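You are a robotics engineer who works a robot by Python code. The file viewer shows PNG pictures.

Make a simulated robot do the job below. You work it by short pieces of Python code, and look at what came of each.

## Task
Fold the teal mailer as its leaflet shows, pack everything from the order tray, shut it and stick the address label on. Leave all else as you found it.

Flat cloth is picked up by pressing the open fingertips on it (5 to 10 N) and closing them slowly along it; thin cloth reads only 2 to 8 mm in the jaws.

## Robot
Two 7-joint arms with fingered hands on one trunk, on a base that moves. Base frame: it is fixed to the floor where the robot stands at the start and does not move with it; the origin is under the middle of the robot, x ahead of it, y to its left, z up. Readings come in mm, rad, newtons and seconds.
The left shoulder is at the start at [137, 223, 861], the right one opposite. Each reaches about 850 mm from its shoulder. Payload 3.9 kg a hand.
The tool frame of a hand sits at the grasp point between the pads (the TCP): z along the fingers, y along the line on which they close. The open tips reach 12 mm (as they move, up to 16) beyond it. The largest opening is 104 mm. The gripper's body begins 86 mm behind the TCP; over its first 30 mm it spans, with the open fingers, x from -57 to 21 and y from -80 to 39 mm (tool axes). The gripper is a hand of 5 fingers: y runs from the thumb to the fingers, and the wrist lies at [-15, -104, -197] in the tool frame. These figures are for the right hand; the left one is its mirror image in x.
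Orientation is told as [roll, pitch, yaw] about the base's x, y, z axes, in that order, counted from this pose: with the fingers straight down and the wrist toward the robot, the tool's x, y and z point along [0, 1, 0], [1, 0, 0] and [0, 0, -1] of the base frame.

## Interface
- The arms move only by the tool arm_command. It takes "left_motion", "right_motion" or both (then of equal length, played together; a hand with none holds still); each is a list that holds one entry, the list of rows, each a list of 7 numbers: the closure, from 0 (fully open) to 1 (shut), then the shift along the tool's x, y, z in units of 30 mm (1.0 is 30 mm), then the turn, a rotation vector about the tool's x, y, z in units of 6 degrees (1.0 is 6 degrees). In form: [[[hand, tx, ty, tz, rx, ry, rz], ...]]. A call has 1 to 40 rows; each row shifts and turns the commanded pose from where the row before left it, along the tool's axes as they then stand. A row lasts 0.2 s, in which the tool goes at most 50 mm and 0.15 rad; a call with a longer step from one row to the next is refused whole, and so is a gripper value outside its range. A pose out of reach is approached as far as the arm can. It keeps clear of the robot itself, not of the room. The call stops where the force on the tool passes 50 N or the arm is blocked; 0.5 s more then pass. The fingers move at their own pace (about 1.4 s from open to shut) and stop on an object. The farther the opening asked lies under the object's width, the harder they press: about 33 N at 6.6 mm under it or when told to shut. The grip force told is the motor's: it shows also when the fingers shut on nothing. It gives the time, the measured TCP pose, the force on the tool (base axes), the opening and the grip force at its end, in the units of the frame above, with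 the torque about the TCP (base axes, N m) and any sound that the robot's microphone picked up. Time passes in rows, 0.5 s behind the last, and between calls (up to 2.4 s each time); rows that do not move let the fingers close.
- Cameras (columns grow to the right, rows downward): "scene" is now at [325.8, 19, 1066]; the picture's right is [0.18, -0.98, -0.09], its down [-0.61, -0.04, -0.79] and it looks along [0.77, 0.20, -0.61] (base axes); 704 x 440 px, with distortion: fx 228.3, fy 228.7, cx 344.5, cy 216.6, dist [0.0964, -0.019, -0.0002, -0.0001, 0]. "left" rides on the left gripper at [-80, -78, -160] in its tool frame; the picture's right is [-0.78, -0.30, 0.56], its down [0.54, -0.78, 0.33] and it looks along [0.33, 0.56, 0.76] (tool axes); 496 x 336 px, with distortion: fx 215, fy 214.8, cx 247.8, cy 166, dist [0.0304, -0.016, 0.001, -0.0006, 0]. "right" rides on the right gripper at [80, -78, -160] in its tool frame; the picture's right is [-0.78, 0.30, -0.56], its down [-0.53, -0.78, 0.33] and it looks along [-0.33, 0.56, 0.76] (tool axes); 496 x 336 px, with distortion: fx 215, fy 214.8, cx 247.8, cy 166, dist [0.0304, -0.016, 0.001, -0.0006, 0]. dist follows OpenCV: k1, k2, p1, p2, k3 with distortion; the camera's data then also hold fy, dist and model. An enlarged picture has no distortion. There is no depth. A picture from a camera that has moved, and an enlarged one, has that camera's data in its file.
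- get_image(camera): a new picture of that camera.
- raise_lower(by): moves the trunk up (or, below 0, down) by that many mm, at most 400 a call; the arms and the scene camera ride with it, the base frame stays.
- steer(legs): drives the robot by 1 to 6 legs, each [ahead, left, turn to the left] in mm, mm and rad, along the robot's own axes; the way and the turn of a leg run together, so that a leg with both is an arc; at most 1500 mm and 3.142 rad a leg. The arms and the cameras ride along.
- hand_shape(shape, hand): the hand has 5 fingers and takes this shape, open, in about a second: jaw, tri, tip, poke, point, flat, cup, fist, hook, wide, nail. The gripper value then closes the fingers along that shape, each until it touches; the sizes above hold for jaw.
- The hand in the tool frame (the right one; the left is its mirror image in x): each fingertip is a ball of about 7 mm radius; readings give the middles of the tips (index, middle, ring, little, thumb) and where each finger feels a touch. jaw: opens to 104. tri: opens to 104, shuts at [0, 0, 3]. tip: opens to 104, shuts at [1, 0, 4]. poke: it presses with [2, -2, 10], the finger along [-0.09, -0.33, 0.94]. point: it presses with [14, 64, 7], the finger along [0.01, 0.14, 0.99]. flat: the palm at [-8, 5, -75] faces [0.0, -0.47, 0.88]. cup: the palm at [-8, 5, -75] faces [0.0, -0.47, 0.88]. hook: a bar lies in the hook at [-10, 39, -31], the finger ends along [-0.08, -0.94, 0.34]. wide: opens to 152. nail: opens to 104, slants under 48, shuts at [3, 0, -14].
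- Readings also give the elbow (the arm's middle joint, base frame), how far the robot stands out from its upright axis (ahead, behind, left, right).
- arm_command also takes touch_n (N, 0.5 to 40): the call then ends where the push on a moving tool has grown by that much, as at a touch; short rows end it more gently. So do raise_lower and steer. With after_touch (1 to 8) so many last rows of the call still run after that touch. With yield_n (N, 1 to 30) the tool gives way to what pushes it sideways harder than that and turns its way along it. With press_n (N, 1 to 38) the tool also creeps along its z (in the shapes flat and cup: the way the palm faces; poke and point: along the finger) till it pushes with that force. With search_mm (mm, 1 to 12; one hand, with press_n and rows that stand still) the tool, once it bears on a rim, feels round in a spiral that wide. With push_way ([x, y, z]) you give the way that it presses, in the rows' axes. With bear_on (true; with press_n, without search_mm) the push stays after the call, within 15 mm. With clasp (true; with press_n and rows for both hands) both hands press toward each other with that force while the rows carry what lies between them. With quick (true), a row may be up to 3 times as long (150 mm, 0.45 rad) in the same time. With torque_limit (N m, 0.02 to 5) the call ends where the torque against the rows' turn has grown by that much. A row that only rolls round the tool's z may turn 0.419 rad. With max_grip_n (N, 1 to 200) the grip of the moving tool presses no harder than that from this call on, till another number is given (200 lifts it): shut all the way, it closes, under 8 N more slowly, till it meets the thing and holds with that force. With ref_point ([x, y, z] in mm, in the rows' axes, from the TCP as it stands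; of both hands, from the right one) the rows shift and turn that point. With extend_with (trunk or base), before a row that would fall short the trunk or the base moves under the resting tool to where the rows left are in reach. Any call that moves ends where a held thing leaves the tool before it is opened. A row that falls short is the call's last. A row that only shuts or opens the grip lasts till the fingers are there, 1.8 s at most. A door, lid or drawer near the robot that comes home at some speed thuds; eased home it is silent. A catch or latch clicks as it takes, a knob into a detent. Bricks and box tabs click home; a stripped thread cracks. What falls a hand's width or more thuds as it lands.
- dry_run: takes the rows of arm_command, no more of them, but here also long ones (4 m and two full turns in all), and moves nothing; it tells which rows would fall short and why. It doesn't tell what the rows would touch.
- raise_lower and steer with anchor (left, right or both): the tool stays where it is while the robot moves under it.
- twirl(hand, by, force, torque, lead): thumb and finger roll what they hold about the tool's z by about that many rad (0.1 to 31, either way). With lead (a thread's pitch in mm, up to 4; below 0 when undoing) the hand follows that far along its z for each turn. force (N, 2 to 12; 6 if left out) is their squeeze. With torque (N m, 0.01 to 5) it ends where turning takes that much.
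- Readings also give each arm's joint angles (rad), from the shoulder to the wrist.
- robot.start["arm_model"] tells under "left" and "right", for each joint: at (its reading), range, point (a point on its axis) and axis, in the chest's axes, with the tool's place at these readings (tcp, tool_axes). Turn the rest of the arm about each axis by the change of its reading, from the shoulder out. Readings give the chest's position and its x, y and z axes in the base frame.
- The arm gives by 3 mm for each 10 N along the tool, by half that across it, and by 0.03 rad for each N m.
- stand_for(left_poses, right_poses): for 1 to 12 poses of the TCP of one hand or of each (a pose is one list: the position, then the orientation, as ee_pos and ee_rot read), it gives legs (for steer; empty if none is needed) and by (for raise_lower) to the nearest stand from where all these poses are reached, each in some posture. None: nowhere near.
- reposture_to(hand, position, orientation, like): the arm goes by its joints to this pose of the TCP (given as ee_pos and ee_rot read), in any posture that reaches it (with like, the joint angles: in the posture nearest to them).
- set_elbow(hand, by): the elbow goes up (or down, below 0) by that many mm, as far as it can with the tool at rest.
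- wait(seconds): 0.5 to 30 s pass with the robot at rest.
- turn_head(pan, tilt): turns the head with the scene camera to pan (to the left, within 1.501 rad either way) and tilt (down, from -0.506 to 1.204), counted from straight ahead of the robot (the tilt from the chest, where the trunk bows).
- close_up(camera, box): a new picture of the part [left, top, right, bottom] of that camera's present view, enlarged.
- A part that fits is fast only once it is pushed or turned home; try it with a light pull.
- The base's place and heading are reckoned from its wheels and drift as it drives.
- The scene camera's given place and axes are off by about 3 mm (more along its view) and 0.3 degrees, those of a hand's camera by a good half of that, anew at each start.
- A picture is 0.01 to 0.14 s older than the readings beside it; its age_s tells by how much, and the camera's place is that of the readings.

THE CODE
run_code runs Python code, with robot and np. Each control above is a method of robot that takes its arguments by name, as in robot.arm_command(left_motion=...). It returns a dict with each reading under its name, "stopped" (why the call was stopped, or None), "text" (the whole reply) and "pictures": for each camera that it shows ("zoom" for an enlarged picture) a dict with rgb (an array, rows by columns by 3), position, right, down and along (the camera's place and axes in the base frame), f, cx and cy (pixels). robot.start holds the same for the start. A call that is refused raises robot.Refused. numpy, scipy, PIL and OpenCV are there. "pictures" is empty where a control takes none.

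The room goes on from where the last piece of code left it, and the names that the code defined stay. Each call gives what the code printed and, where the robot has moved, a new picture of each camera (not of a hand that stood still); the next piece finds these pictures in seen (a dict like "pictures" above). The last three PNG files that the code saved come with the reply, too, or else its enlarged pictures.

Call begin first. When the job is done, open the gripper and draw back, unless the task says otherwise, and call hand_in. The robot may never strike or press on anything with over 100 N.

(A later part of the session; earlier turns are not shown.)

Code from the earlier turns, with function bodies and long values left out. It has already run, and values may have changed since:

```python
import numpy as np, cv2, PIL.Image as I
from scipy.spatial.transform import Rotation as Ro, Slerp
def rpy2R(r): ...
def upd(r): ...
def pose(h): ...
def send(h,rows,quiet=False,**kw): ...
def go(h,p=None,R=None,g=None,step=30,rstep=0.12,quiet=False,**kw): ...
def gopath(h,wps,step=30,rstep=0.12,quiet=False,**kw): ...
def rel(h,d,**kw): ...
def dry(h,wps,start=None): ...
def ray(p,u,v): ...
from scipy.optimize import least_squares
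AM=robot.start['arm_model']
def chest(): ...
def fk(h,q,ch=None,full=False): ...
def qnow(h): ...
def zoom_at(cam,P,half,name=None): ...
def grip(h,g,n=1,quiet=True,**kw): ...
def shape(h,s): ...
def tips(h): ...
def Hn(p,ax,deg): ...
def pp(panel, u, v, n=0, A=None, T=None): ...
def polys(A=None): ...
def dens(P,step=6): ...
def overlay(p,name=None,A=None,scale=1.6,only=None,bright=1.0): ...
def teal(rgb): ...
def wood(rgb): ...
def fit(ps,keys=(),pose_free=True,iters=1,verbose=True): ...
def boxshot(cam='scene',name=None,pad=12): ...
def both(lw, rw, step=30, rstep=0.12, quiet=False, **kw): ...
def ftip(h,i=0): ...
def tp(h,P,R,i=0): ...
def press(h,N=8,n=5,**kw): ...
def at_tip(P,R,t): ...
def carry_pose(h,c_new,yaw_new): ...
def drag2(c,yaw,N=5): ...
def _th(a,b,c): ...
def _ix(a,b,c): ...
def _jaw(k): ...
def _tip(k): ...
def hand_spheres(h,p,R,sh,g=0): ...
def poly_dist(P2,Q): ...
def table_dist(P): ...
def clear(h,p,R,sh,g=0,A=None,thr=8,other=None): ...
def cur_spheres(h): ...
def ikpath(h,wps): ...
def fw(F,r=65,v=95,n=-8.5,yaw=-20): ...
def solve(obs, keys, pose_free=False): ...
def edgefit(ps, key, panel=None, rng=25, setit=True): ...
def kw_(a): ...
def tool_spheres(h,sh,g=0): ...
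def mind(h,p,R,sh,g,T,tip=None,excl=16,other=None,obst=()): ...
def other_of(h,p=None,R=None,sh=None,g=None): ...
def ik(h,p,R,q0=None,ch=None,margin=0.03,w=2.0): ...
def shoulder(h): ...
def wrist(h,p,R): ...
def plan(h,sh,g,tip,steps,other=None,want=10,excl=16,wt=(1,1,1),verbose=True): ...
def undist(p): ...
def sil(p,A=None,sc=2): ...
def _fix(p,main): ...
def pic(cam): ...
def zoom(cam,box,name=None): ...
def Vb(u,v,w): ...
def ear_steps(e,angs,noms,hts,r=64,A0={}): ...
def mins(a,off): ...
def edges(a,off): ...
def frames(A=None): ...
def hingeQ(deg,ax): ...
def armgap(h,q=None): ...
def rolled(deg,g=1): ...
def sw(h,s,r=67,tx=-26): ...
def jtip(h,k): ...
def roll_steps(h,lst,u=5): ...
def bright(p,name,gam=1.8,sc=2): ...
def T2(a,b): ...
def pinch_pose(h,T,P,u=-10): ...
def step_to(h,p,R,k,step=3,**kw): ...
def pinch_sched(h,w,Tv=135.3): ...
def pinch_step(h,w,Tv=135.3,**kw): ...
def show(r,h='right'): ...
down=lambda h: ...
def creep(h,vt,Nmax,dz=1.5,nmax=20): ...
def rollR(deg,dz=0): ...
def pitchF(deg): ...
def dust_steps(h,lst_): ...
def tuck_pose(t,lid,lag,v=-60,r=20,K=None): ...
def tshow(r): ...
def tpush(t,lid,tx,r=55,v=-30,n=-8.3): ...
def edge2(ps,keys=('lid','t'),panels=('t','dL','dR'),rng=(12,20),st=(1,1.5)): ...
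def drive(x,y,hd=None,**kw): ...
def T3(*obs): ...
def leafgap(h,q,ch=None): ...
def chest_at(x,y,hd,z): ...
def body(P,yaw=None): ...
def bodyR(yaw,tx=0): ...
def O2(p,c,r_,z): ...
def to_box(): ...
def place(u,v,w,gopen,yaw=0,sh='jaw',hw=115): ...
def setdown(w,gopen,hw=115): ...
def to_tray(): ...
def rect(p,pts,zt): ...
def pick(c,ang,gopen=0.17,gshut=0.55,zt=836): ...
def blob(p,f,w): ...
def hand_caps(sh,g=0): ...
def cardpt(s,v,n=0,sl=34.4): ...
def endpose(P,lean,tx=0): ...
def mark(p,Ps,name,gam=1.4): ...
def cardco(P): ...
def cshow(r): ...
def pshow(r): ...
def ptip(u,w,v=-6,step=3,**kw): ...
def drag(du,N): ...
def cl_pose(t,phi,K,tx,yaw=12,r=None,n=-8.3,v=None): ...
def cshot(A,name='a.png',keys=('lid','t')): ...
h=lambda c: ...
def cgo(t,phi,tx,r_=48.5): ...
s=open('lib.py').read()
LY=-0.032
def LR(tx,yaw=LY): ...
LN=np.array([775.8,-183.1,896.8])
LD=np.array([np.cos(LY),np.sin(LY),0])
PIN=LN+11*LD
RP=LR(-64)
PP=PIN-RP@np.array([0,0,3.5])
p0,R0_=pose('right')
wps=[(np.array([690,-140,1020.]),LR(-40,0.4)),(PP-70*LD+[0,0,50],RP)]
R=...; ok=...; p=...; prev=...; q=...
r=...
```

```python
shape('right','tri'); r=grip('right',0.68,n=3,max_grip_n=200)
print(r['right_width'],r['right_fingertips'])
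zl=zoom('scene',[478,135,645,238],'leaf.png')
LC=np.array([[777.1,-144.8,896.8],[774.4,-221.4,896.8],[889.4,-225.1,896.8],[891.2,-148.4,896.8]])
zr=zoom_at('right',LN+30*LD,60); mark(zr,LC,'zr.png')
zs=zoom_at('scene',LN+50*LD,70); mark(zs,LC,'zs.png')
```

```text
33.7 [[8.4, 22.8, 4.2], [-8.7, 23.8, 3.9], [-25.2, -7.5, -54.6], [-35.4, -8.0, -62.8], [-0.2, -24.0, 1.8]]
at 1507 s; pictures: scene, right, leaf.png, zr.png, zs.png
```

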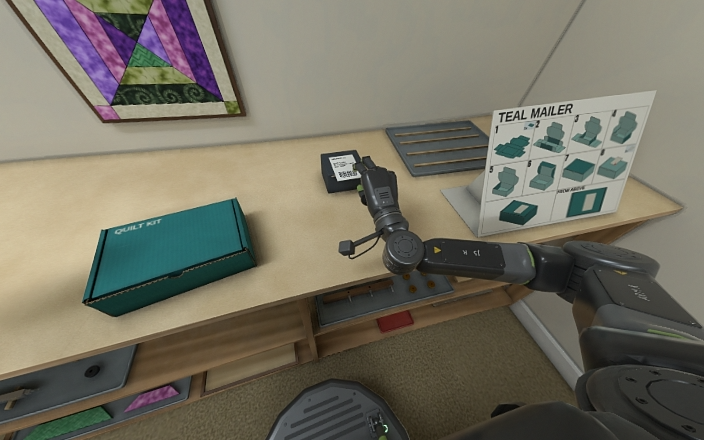

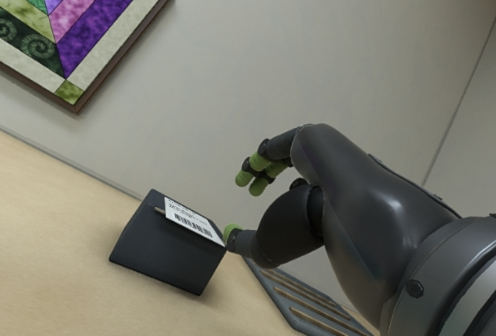

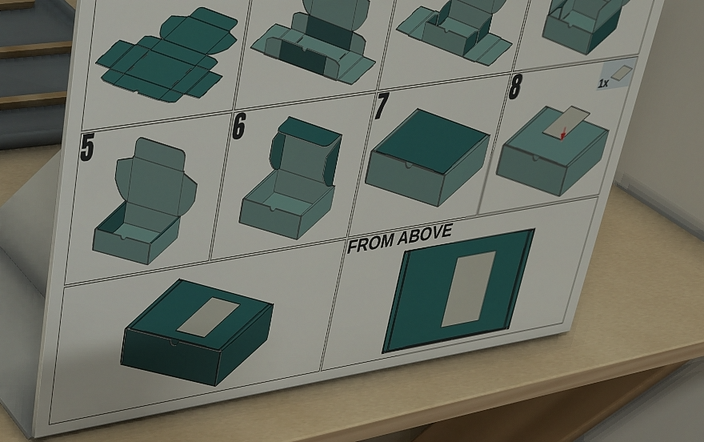

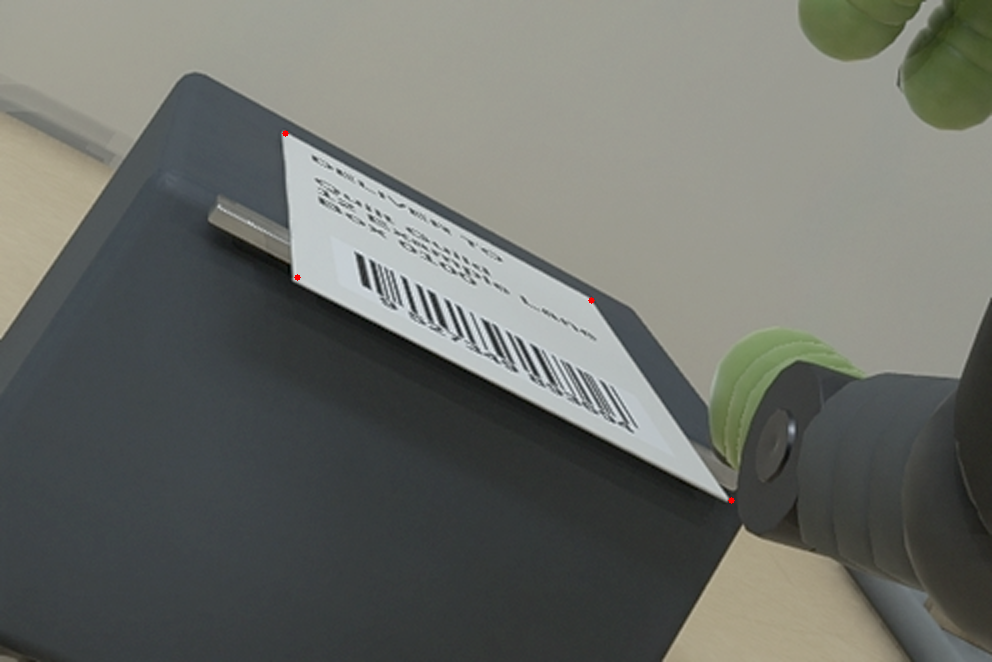

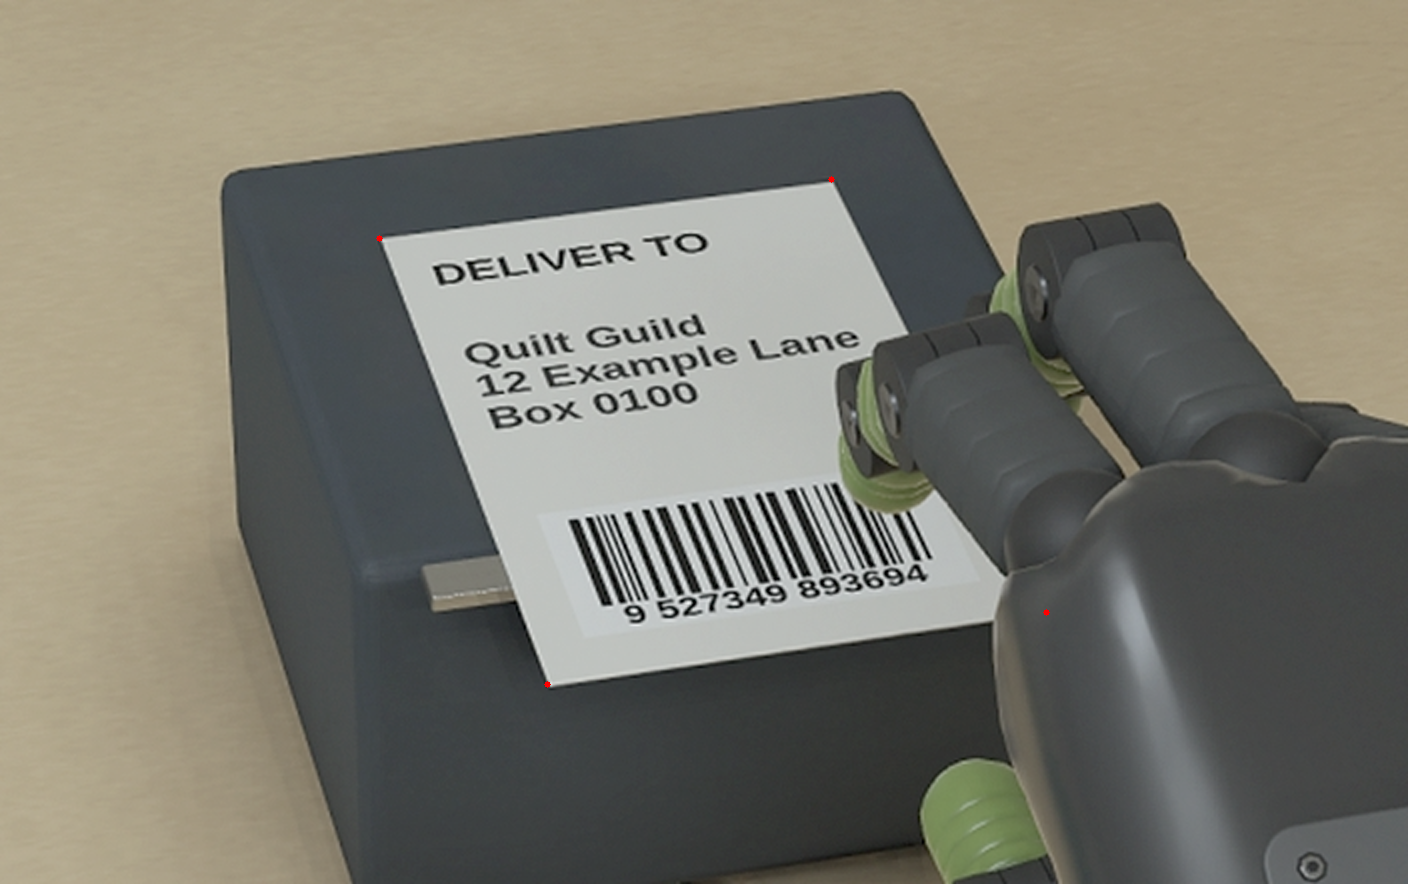

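```python
za=zoom('scene',[552,180,622,224]); bright(za,'above.png',1.3,2)
zb=zoom('scene',[488,190,552,230]); bright(zb,'iso.png',1.3,2)
zc=zoom('scene',[585,145,641,180]); bright(zc,'s8.png',1.3,2)
```

```text
at 1513 s; pictures: above.png, iso.png, s8.png
```

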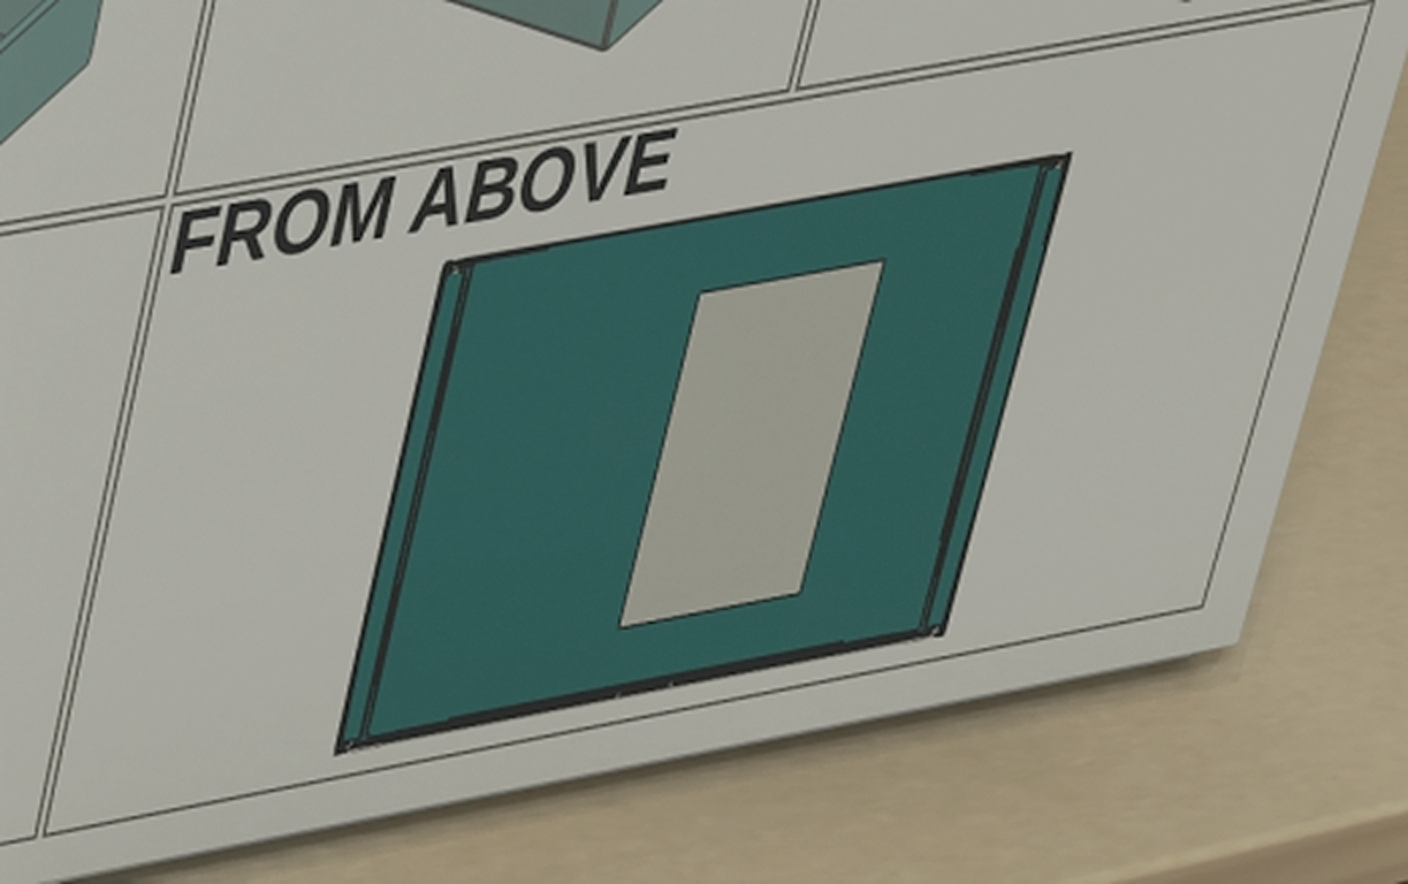

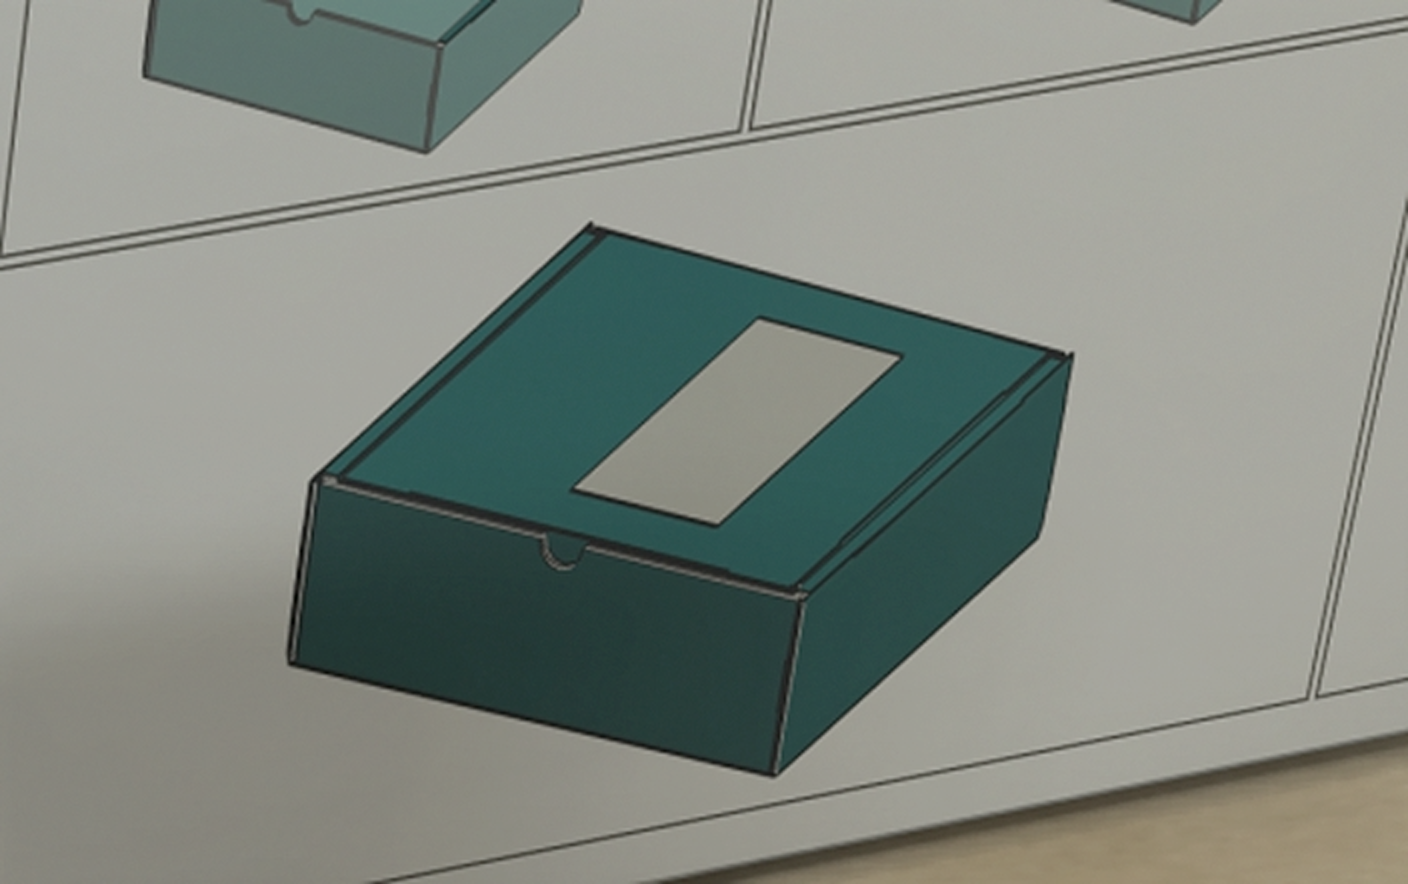

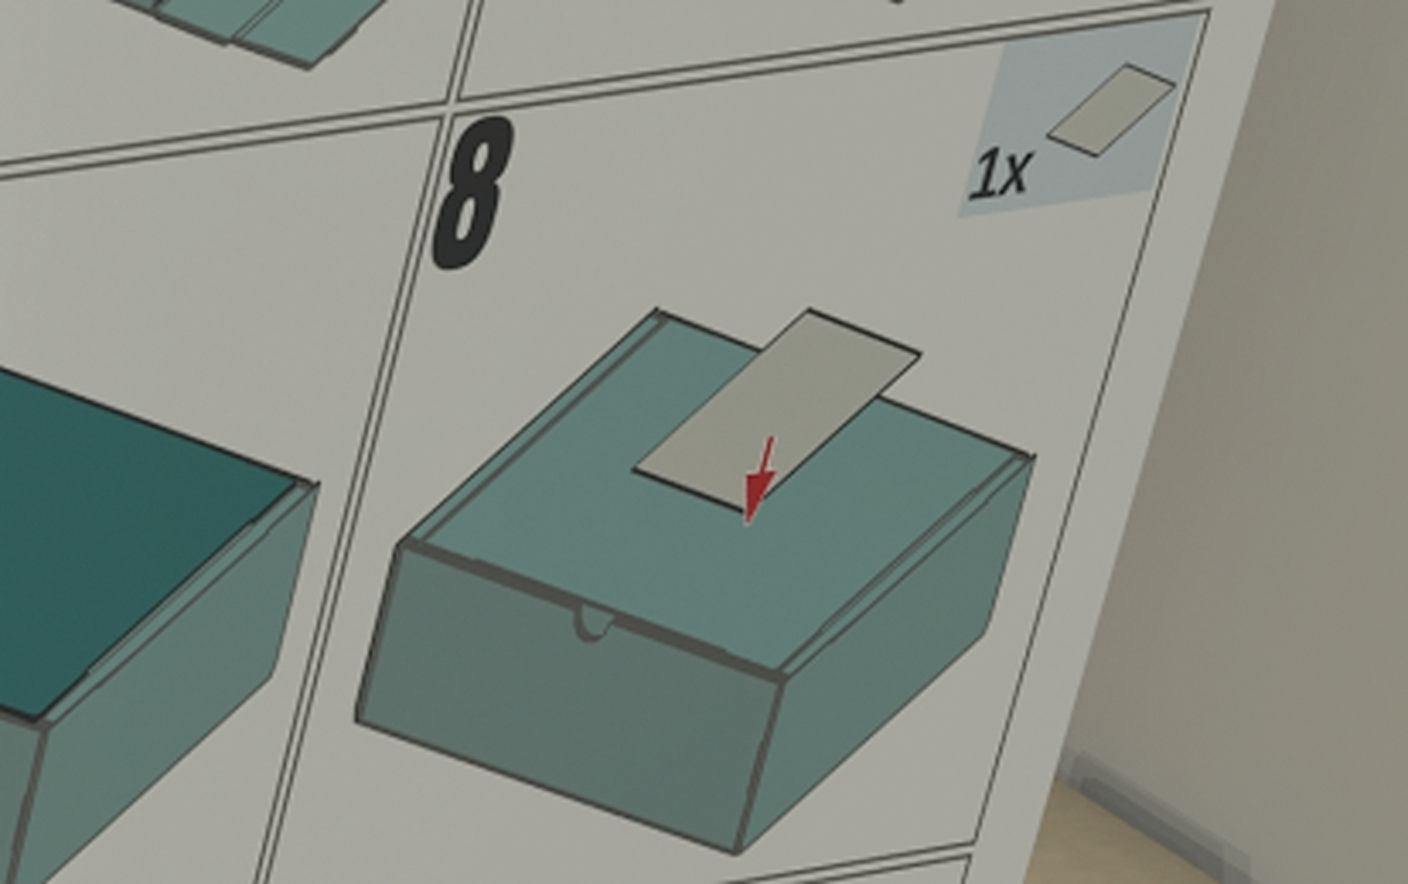

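```python
src=np.array([[444,261],[1072,152],[943,634],[335,755]],'f4')
dst=np.array([[83.3,128.3],[83.3,-128.3],[-83.3,-128.3],[-83.3,128.3]],'f4')
Hh=cv2.getPerspectiveTransform(src,dst)
lab=np.array([[700,293],[885,260],[800,592],[620,629]],'f4')
L=cv2.perspectiveTransform(lab[None],Hh)[0]; print(L, L.mean(0), np.linalg.norm(L-np.roll(L,1,0),axis=1))
print('notch',cv2.perspectiveTransform(np.array([[[620,695],[672,685]]],'f4'),Hh))
# iso view: lid top corners
src=np.array([[590,224],[1074,354],[803,597],[312,481]],'f4')
H2=cv2.getPerspectiveTransform(src,dst)
L2=cv2.perspectiveTransform(np.array([[[759,317],[905,355],[718,526],[571,490]]],'f4'),H2)[0]; print(L2,L2.mean(0))
```

```text
[[ 56.984  18.002]
 [ 57.025 -58.399]
 [-56.97  -58.28 ]
 [-57.659  17.523]] [ -0.155 -20.289] [114.643  76.4   113.995  75.807]
notch [[[-82.078  10.484]
  [-82.204 -11.503]]]
[[ 59.161  20.449]
 [ 59.423 -57.149]
 [-55.732 -58.064]
 [-55.462  19.777]] [  1.847 -18.747]
at 1513 s; pictures: none, as the robot has not moved
```

```python
RP=LR(-65); PP=PIN-RP@np.array([0,0,3.5])
r=go('right',PP-45*LD,RP,step=10,touch_n=6)
print(r['right_elbow'],armgap('right'))
r=go('right',PP,RP,step=5,touch_n=2.5)
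print(np.round(tips('right'),1))
zr=zoom_at('right',LN+20*LD,45); mark(zr,LC,'zr.png')
```

```text
right pos [737.1, -181.8, 897.6] rot [-0.005, -1.13, -0.028] F [0.7, 0.4, -1.0] T [0.04, 0.01, 0.04] w 35.3 gf 0.1
  stopped: None | right joints allow a turn about the tool's z of: [3.142, -1.92]
[365.0, -448.3, 944.1] ([249, 91, 14], array([ 362., -447.,  944.]))
right pos [784.5, -182.5, 898.8] rot [0.006, -1.139, -0.038] F [0.5, 1.6, -0.5] T [0.0, 0.0, -0.06] w 35.3 gf 0.1
  stopped: None | right joints allow a turn about the tool's z of: [3.142, -1.92]
[[ 798.7 -174.   919.3]
 [ 797.8 -192.7  919.3]
 [ 731.  -206.   914.8]
 [ 723.  -216.   917.7]
 [ 776.2 -182.2  875. ]]
at 1523 s; pictures: scene, right, zr.png
```

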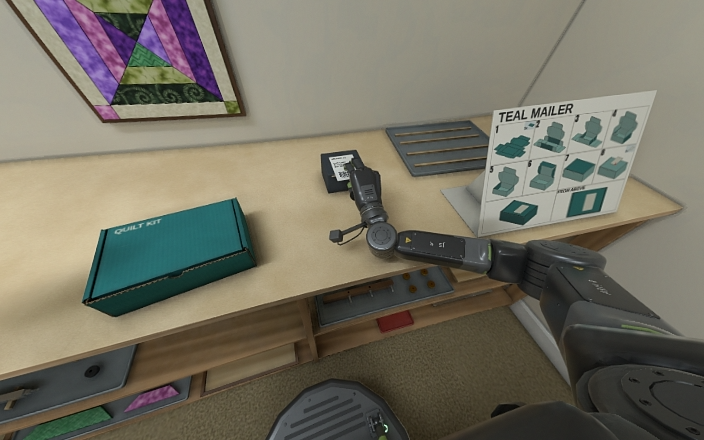

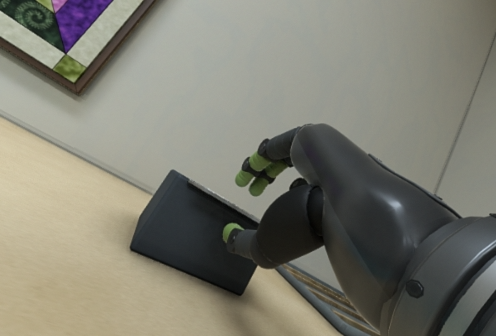

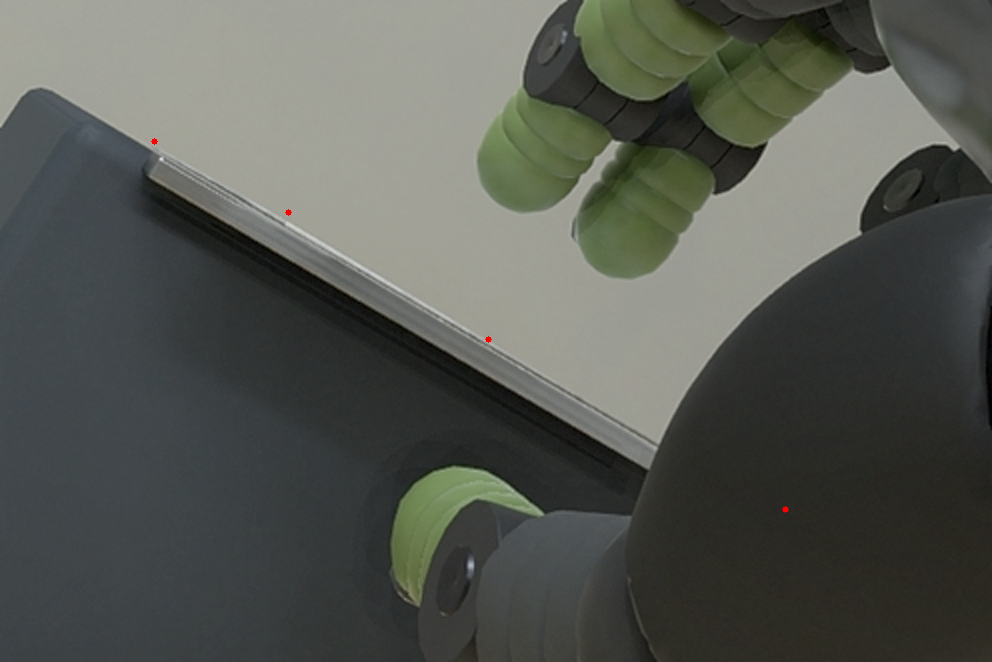

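```python
r=go('right',PP+1.5*LD+[0,0,-2],RP,step=2,quiet=True)
r=send('right',[[g,0,0,0,0,0,0] for g in (0.74,0.78,0.82,0.86,0.9,0.9)],max_grip_n=12); print(np.round(tips('right'),1))
r=send('right',[[g,0,0,0,0,0,0] for g in (0.93,0.96,1,1,1,1)],max_grip_n=12); print(np.round(tips('right'),1), r.get('right_touch'))
zr=zoom_at('right',LN+20*LD,45); bright(zr,'zr.png',1.3,2)
zs=zoom_at('scene',LN+50*LD,70); mark(zs,LC,'zs.png')
```

```text
right pos [785.6, -183.8, 895.8] rot [0.006, -1.139, -0.038] F [-0.2, 0.1, 0.0] T [0.01, -0.02, 0.01] w 9.6 gf 0.1
  stopped: None | left_mean force: [-0.01, -0.09, 0.02] ; right_mean force: [0.09, 0.06, 0.13] ; right joints allow a turn about the tool's z of: [3.142, -1.92]
[[ 794.6 -175.9  906.2]
 [ 794.2 -193.5  906.7]
 [ 731.  -207.4  912.6]
 [ 725.4 -218.9  914. ]
 [ 782.4 -184.5  882. ]]
right pos [785.1, -183.9, 896.3] rot [0.006, -1.146, -0.041] F [0.0, 0.2, 1.2] T [-0.01, -0.15, -0.03] w 0.0 gf 12.2
  stopped: None | left_mean force: [0.08, 0.05, -0.11] ; right_mean force: [0.2, -0.3, 0.7] ; right_touch: [[9.0, 1.7, 5.5], [-6.6, 3.7, 8.7], -, -, [0.3, -2.0, -3.2]] ; right joints allow a turn about the tool's z of: [3.142, -1.92]
[[ 791.6 -175.4  900.5]
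 [ 791.  -193.   901.4]
 [ 722.5 -205.6  916.3]
 [ 718.1 -217.8  918.4]
 [ 785.4 -184.1  889.1]] [[9.0, 1.7, 5.5], [-6.6, 3.7, 8.7], None, None, [0.3, -2.0, -3.2]]
at 1536 s; pictures: scene, right, zr.png, zs.png
```

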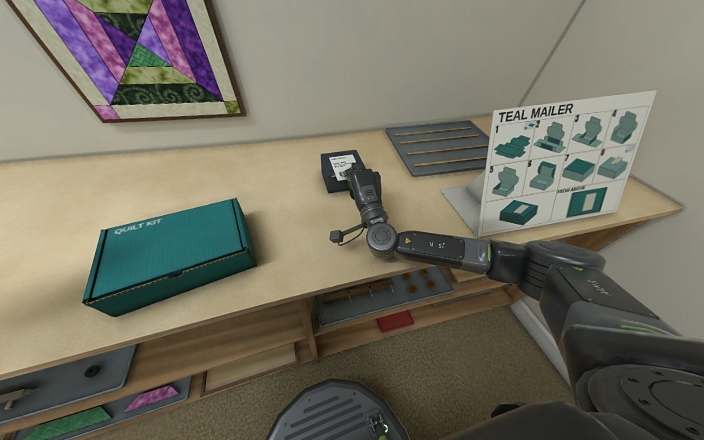

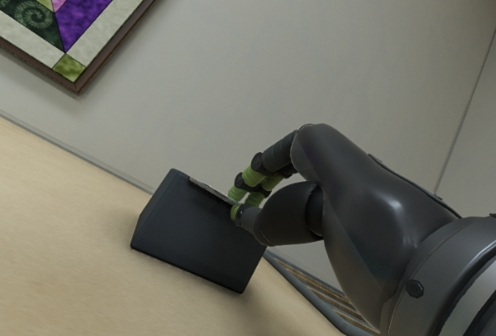

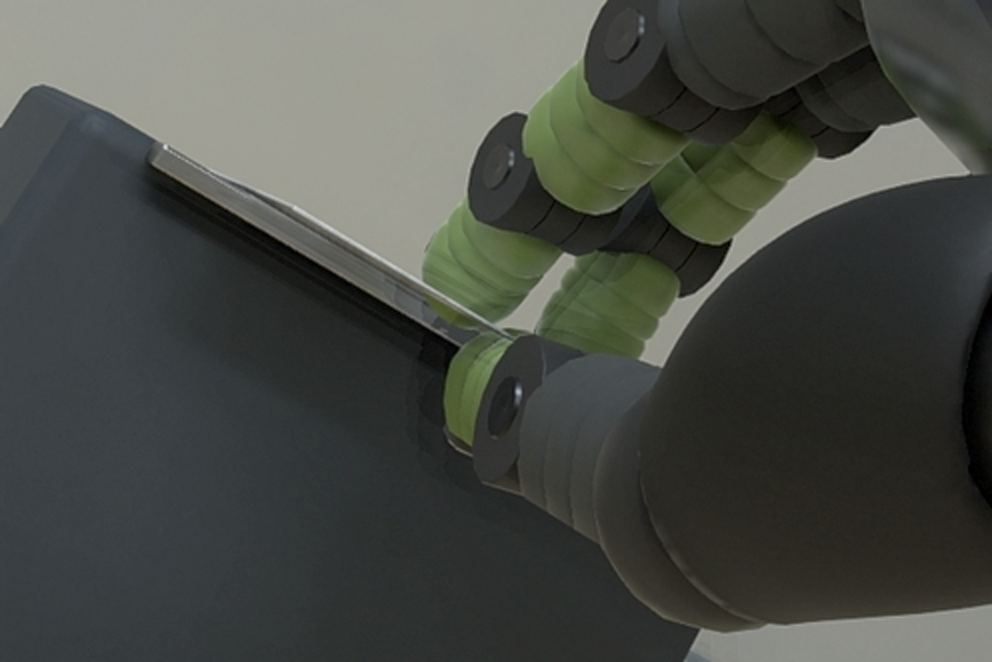

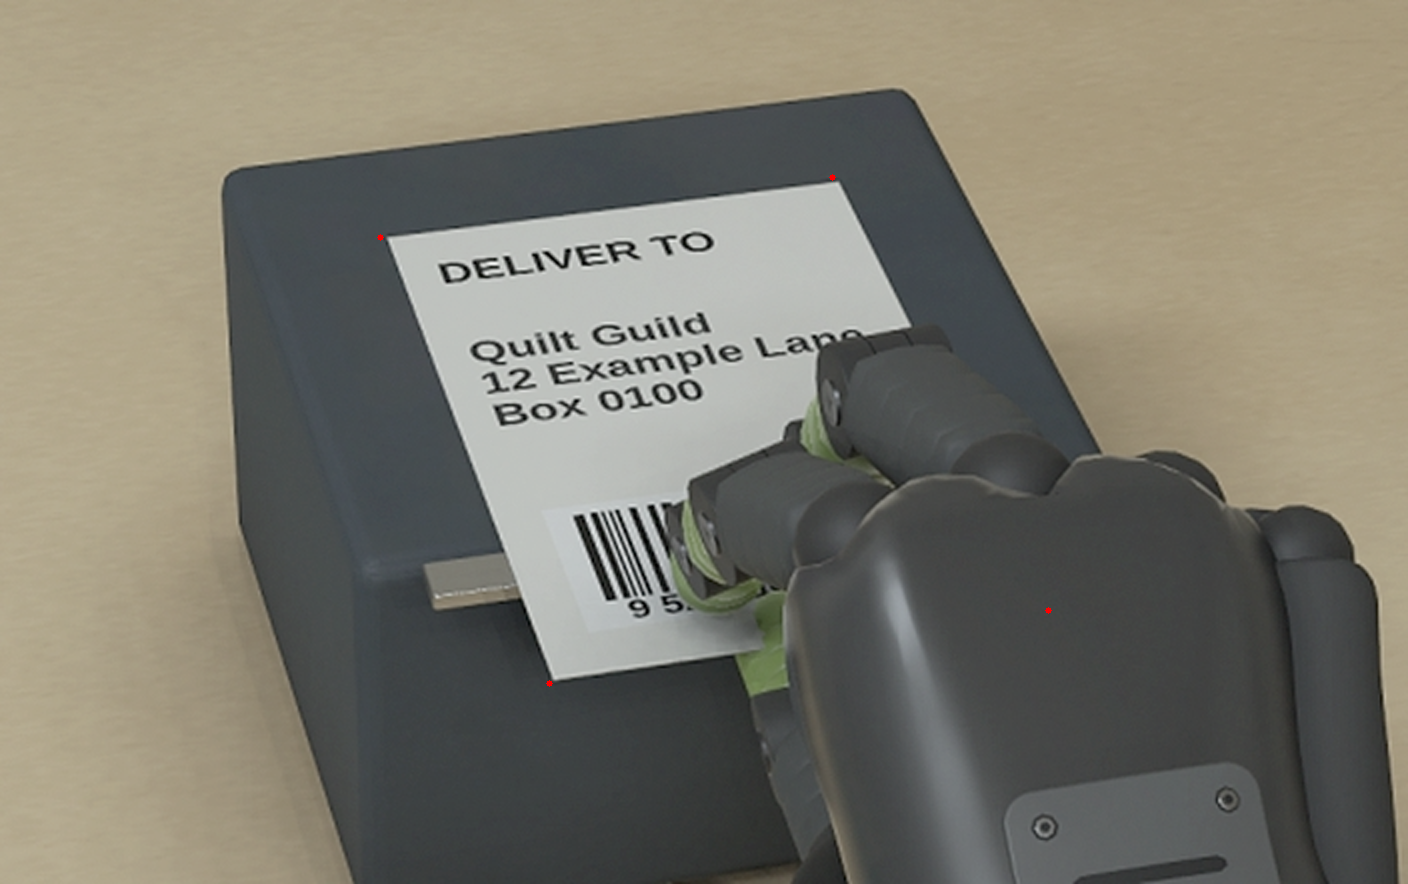

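```python
r=rel('right',[-2,0,20],step=2,touch_n=8,max_grip_n=12); print(np.round(tips('right'),1), r.get('right_touch'))
zr=zoom_at('right',LN+30*LD+[0,0,10],60); bright(zr,'zr.png',1.3,2)
zs=zoom_at('scene',LN+50*LD,70); mark(zs,LC,'zs.png')
```

```text
right pos [783.8, -184.3, 916.9] rot [0.004, -1.143, -0.038] F [0.2, 0.5, -0.1] T [0.02, 0.01, -0.01] w 0.0 gf 12.1
  stopped: None | right_touch: [[7.2, 0.9, 5.4], [-8.8, 1.4, 4.6], -, -, [-0.4, -0.5, 1.5]] ; right joints allow a turn about the tool's z of: [3.142, -1.92]
[[ 790.  -176.3  920.8]
 [ 788.7 -193.8  921.4]
 [ 721.4 -206.8  941.3]
 [ 716.1 -219.4  942. ]
 [ 783.3 -184.3  911.4]] [[7.2, 0.9, 5.4], [-8.8, 1.4, 4.6], None, None, [-0.4, -0.5, 1.5]]
at 1544 s; pictures: scene, right, zr.png, zs.png
```

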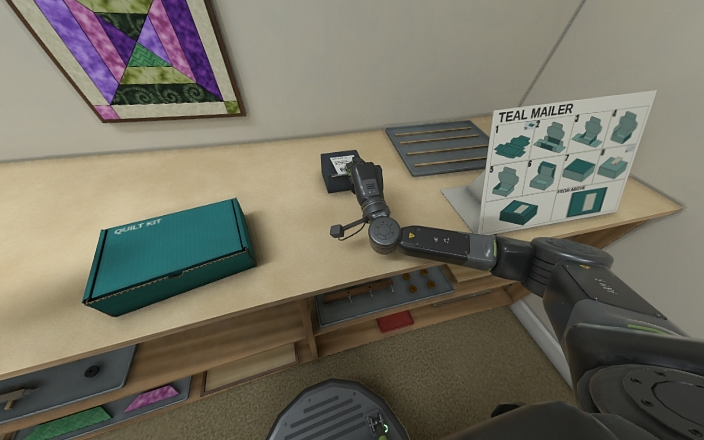

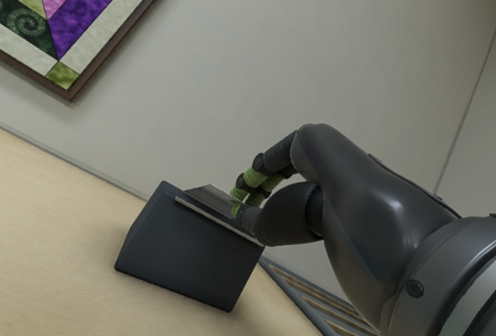

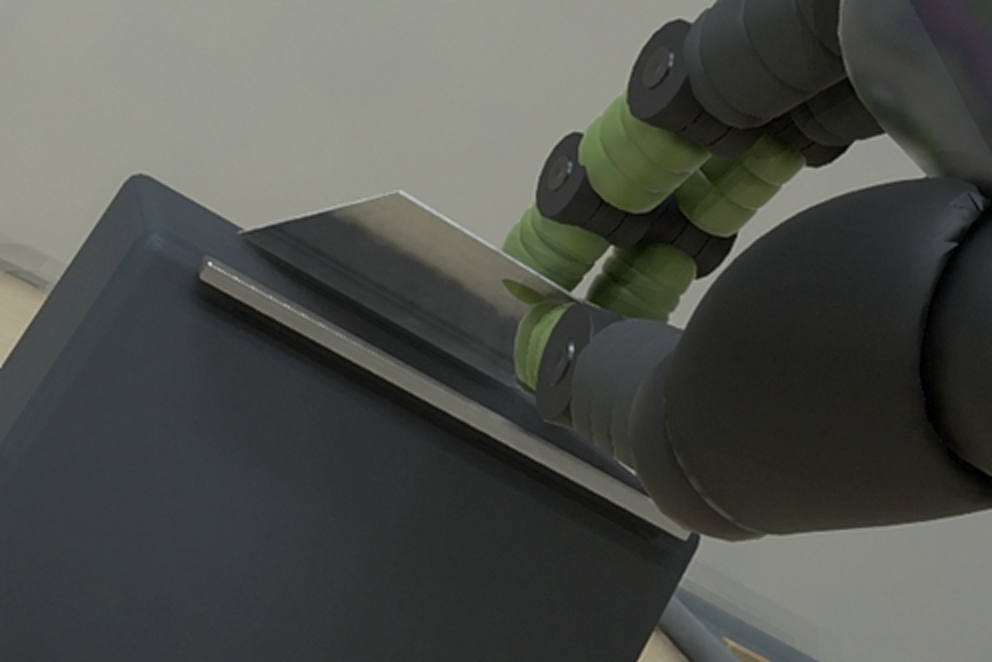

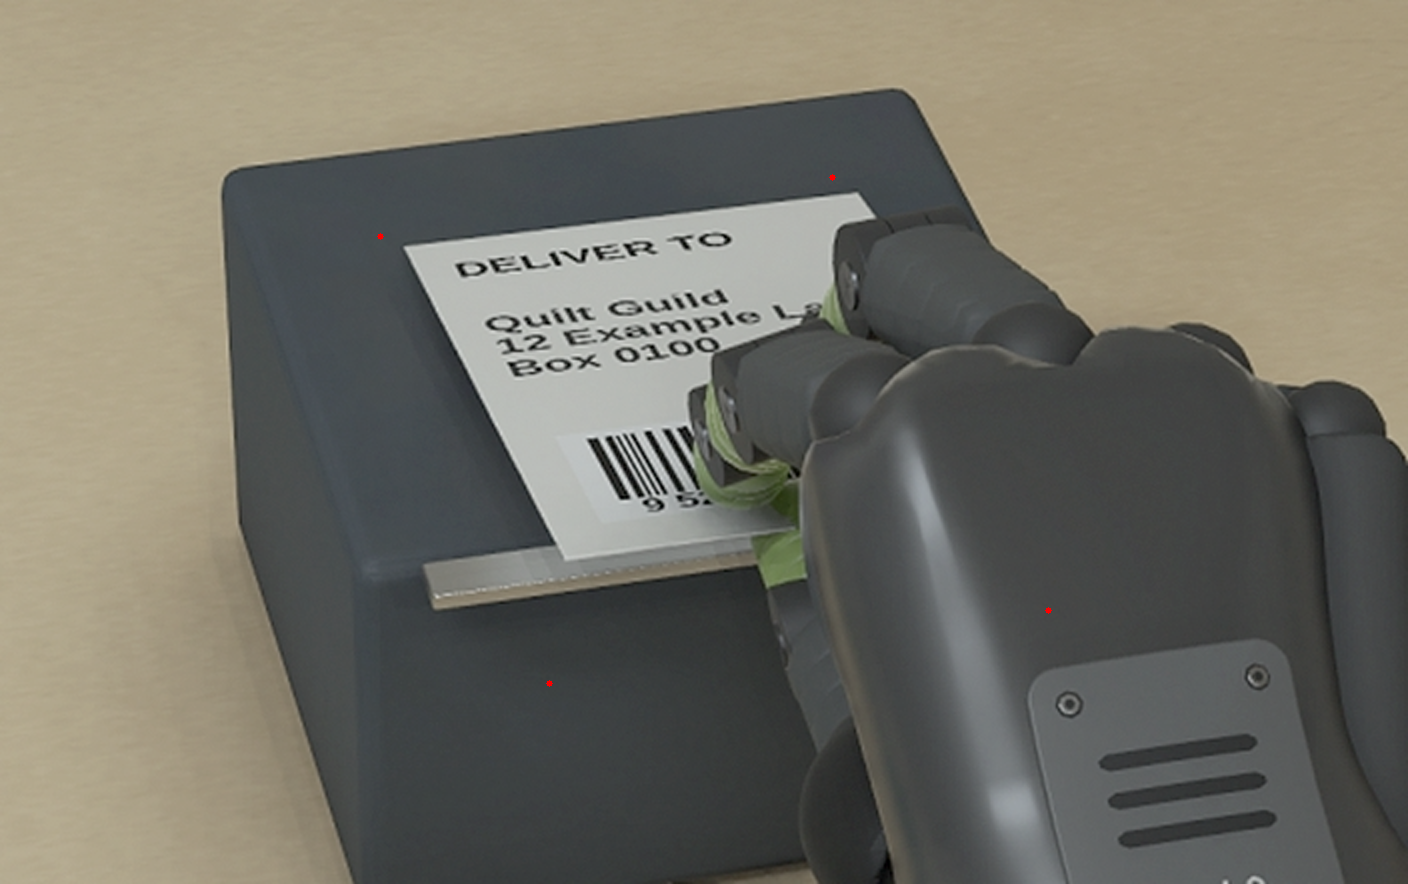

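```python
r=rel('right',[-3,0,22],step=2,max_grip_n=12); print(np.round(tips('right'),1), r.get('right_touch'))
if not r['stopped']:
    r=rel('right',[-3,0,22],step=2,max_grip_n=12); print(np.round(tips('right'),1), r.get('right_touch'))
pc=pose('right')[0]
zr=zoom_at('right',pc+[40,0,-15],65); bright(zr,'zr.png',1.3,2)
zs=zoom_at('scene',pc+[40,0,-25],75); mark(zs,LC,'zs.png')
```

```text
right pos [780.3, -182.6, 939.5] rot [0.006, -1.14, -0.041] F [-0.2, 0.2, -0.6] T [-0.03, 0.0, -0.02] w 0.0 gf 11.5
  stopped: None | right_touch: [[9.3, 1.1, 4.4], [-7.3, 1.6, 2.6], -, -, [0.6, 0.0, 3.3]] ; right joints allow a turn about the tool's z of: [3.142, -1.92]
[[ 786.9 -173.5  943.2]
 [ 785.7 -190.4  943.8]
 [ 717.9 -205.1  964.1]
 [ 712.6 -217.7  964.7]
 [ 781.1 -183.1  933.8]] [[9.3, 1.1, 4.4], [-7.3, 1.6, 2.6], None, None, [0.6, 0.0, 3.3]]
right pos [778.1, -183.4, 961.4] rot [0.004, -1.139, -0.039] F [0.0, -0.5, -0.2] T [0.01, -0.01, 0.0] w 0.0 gf 12.0
  stopped: None | right_touch: [[8.7, 2.6, 2.8], [-7.8, 0.8, 2.8], -, -, [0.0, 1.1, 1.9]] ; right joints allow a turn about the tool's z of: [2.967, -1.745]
[[ 784.8 -174.3  965.1]
 [ 783.5 -191.2  965.7]
 [ 715.8 -205.9  986.1]
 [ 710.5 -218.5  986.7]
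 [ 778.4 -183.3  955.3]] [[8.7, 2.6, 2.8], [-7.8, 0.8, 2.8], None, None, [0.0, 1.1, 1.9]]
at 1556 s; pictures: scene, right, zr.png, zs.png
```

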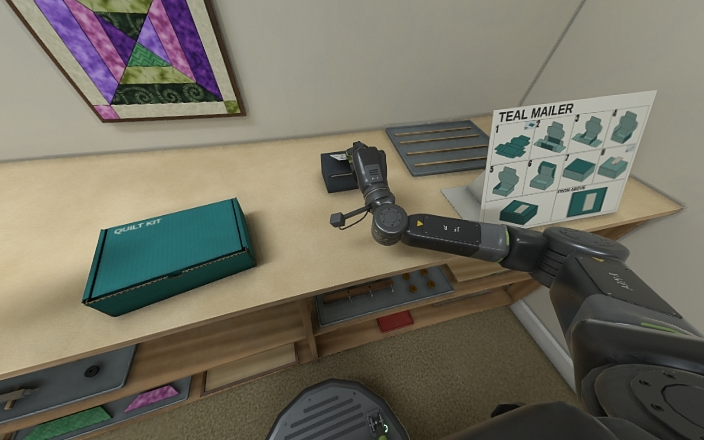

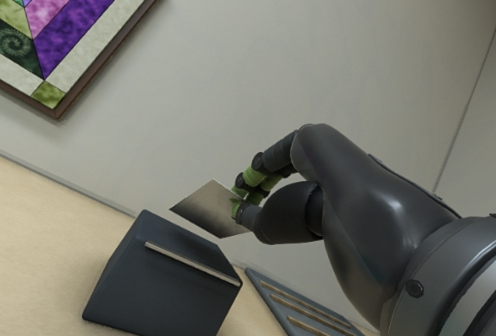

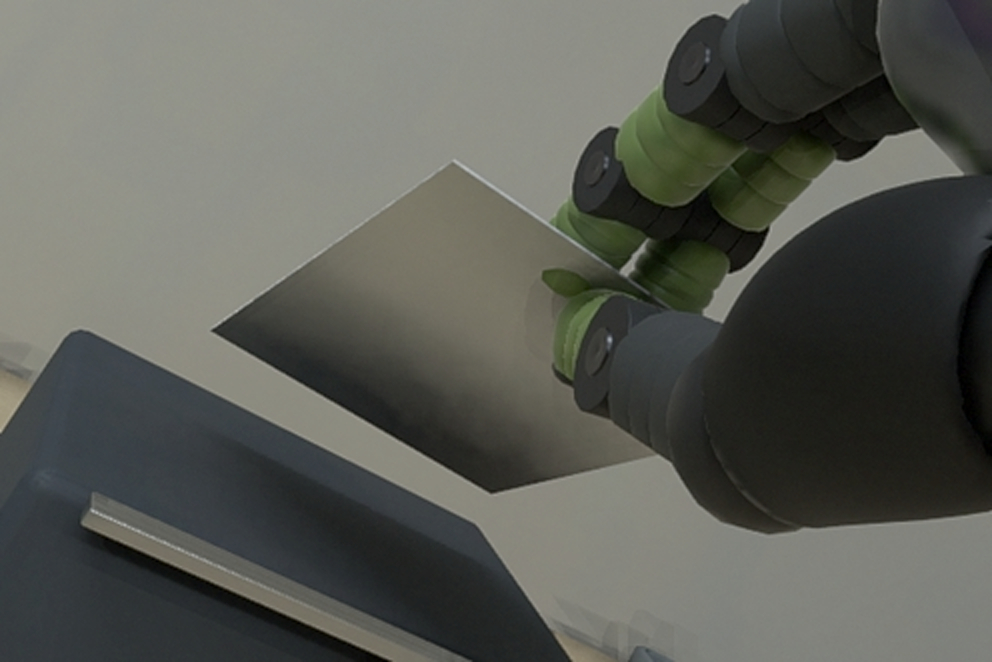

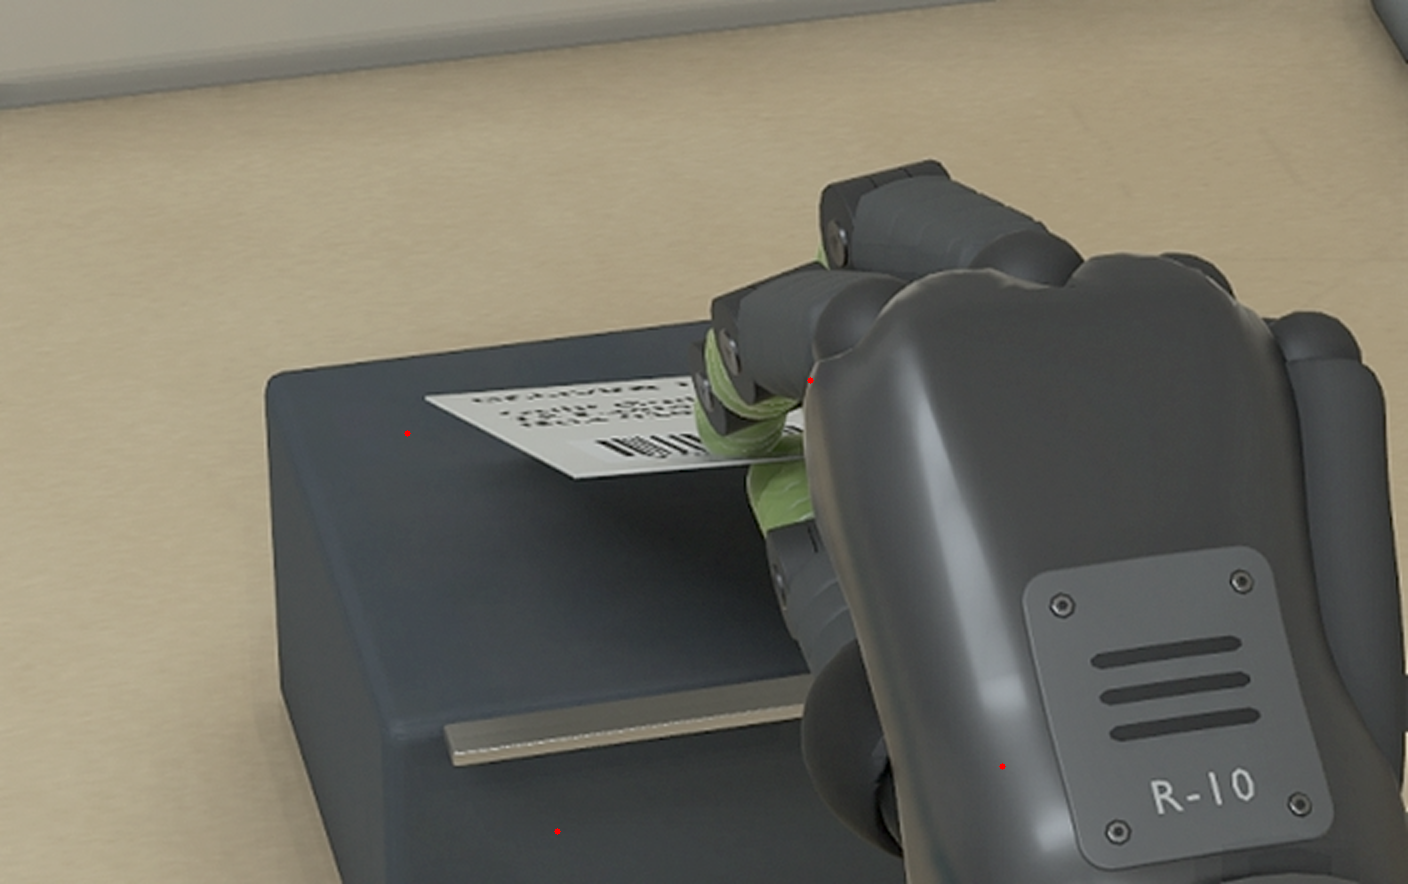

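```python
LL,LW=114.3,76.3
def labcorn(x):  # label corners (NL,NR,FR,FL) in the tool frame
    Rl=Ro.from_rotvec(x[3:6]).as_matrix()
    return np.array([[LW/2,0,0],[-LW/2,0,0],[-LW/2,0,LL],[LW/2,0,LL]])@Rl.T+x[:3]
def labfit(obs,x0):
    p,R=pose('right')
    def f(x):
        C=labcorn(x)@R.T+p; out=[]
        for pc_,c,r_,i in obs:
            o,d=ray(pc_,(c+0.5)/2-0.5,(r_+0.5)/2-0.5); e=C[i]-o; out+=list(e-d*(e@d))
        n=Ro.from_rotvec(x[3:6]).as_matrix()[:,1]
        out.append(1.0*((np.array([0,0.5,3.3])-x[:3])@n))
        return np.array(out)
    s_=least_squares(f,x0); print(np.round(s_.x[:3],1),np.round(np.degrees(s_.x[3:]),1),np.round(np.linalg.norm(s_.fun[:-1].reshape(-1,3),axis=1),1)); return s_.x
LX=labfit([(zr,453,161,0),(zr,212,330,3),(zr,492,492,2),(zs,426,397,3),(zs,576,477,0)],np.array([0,0,-9,0,0,0.]))
print(np.round(labcorn(LX),1))
r=go('right',pose('right')[0]+[-25,10,30],LR(-78),step=5,rstep=0.03,max_grip_n=12); print(r.get('right_touch'))
```

```text
[-0.9  1.2 -7.5] [2.6 0.6 2.6] [0.1 0.1 0.1 0.1 0.2]
[[ 37.2   2.9  -7.8]
 [-39.   -0.5  -7.1]
 [-37.7  -5.7 107. ]
 [ 38.5  -2.2 106.3]]
right pos [751.6, -173.5, 990.7] rot [-0.019, -1.357, -0.011] F [0.7, 0.4, 0.0] T [-0.01, 0.02, 0.0] w 0.0 gf 12.1
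  stopped: None | right_touch: [[9.7, 1.5, 3.2], [-8.5, 0.6, 2.8], -, -, [-0.6, 0.8, 2.2]] ; right joints allow a turn about the tool's z of: [3.142, -2.094]
[[9.7, 1.5, 3.2], [-8.5, 0.6, 2.8], None, None, [-0.6, 0.8, 2.2]]
at 1561 s; pictures: scene, right
```

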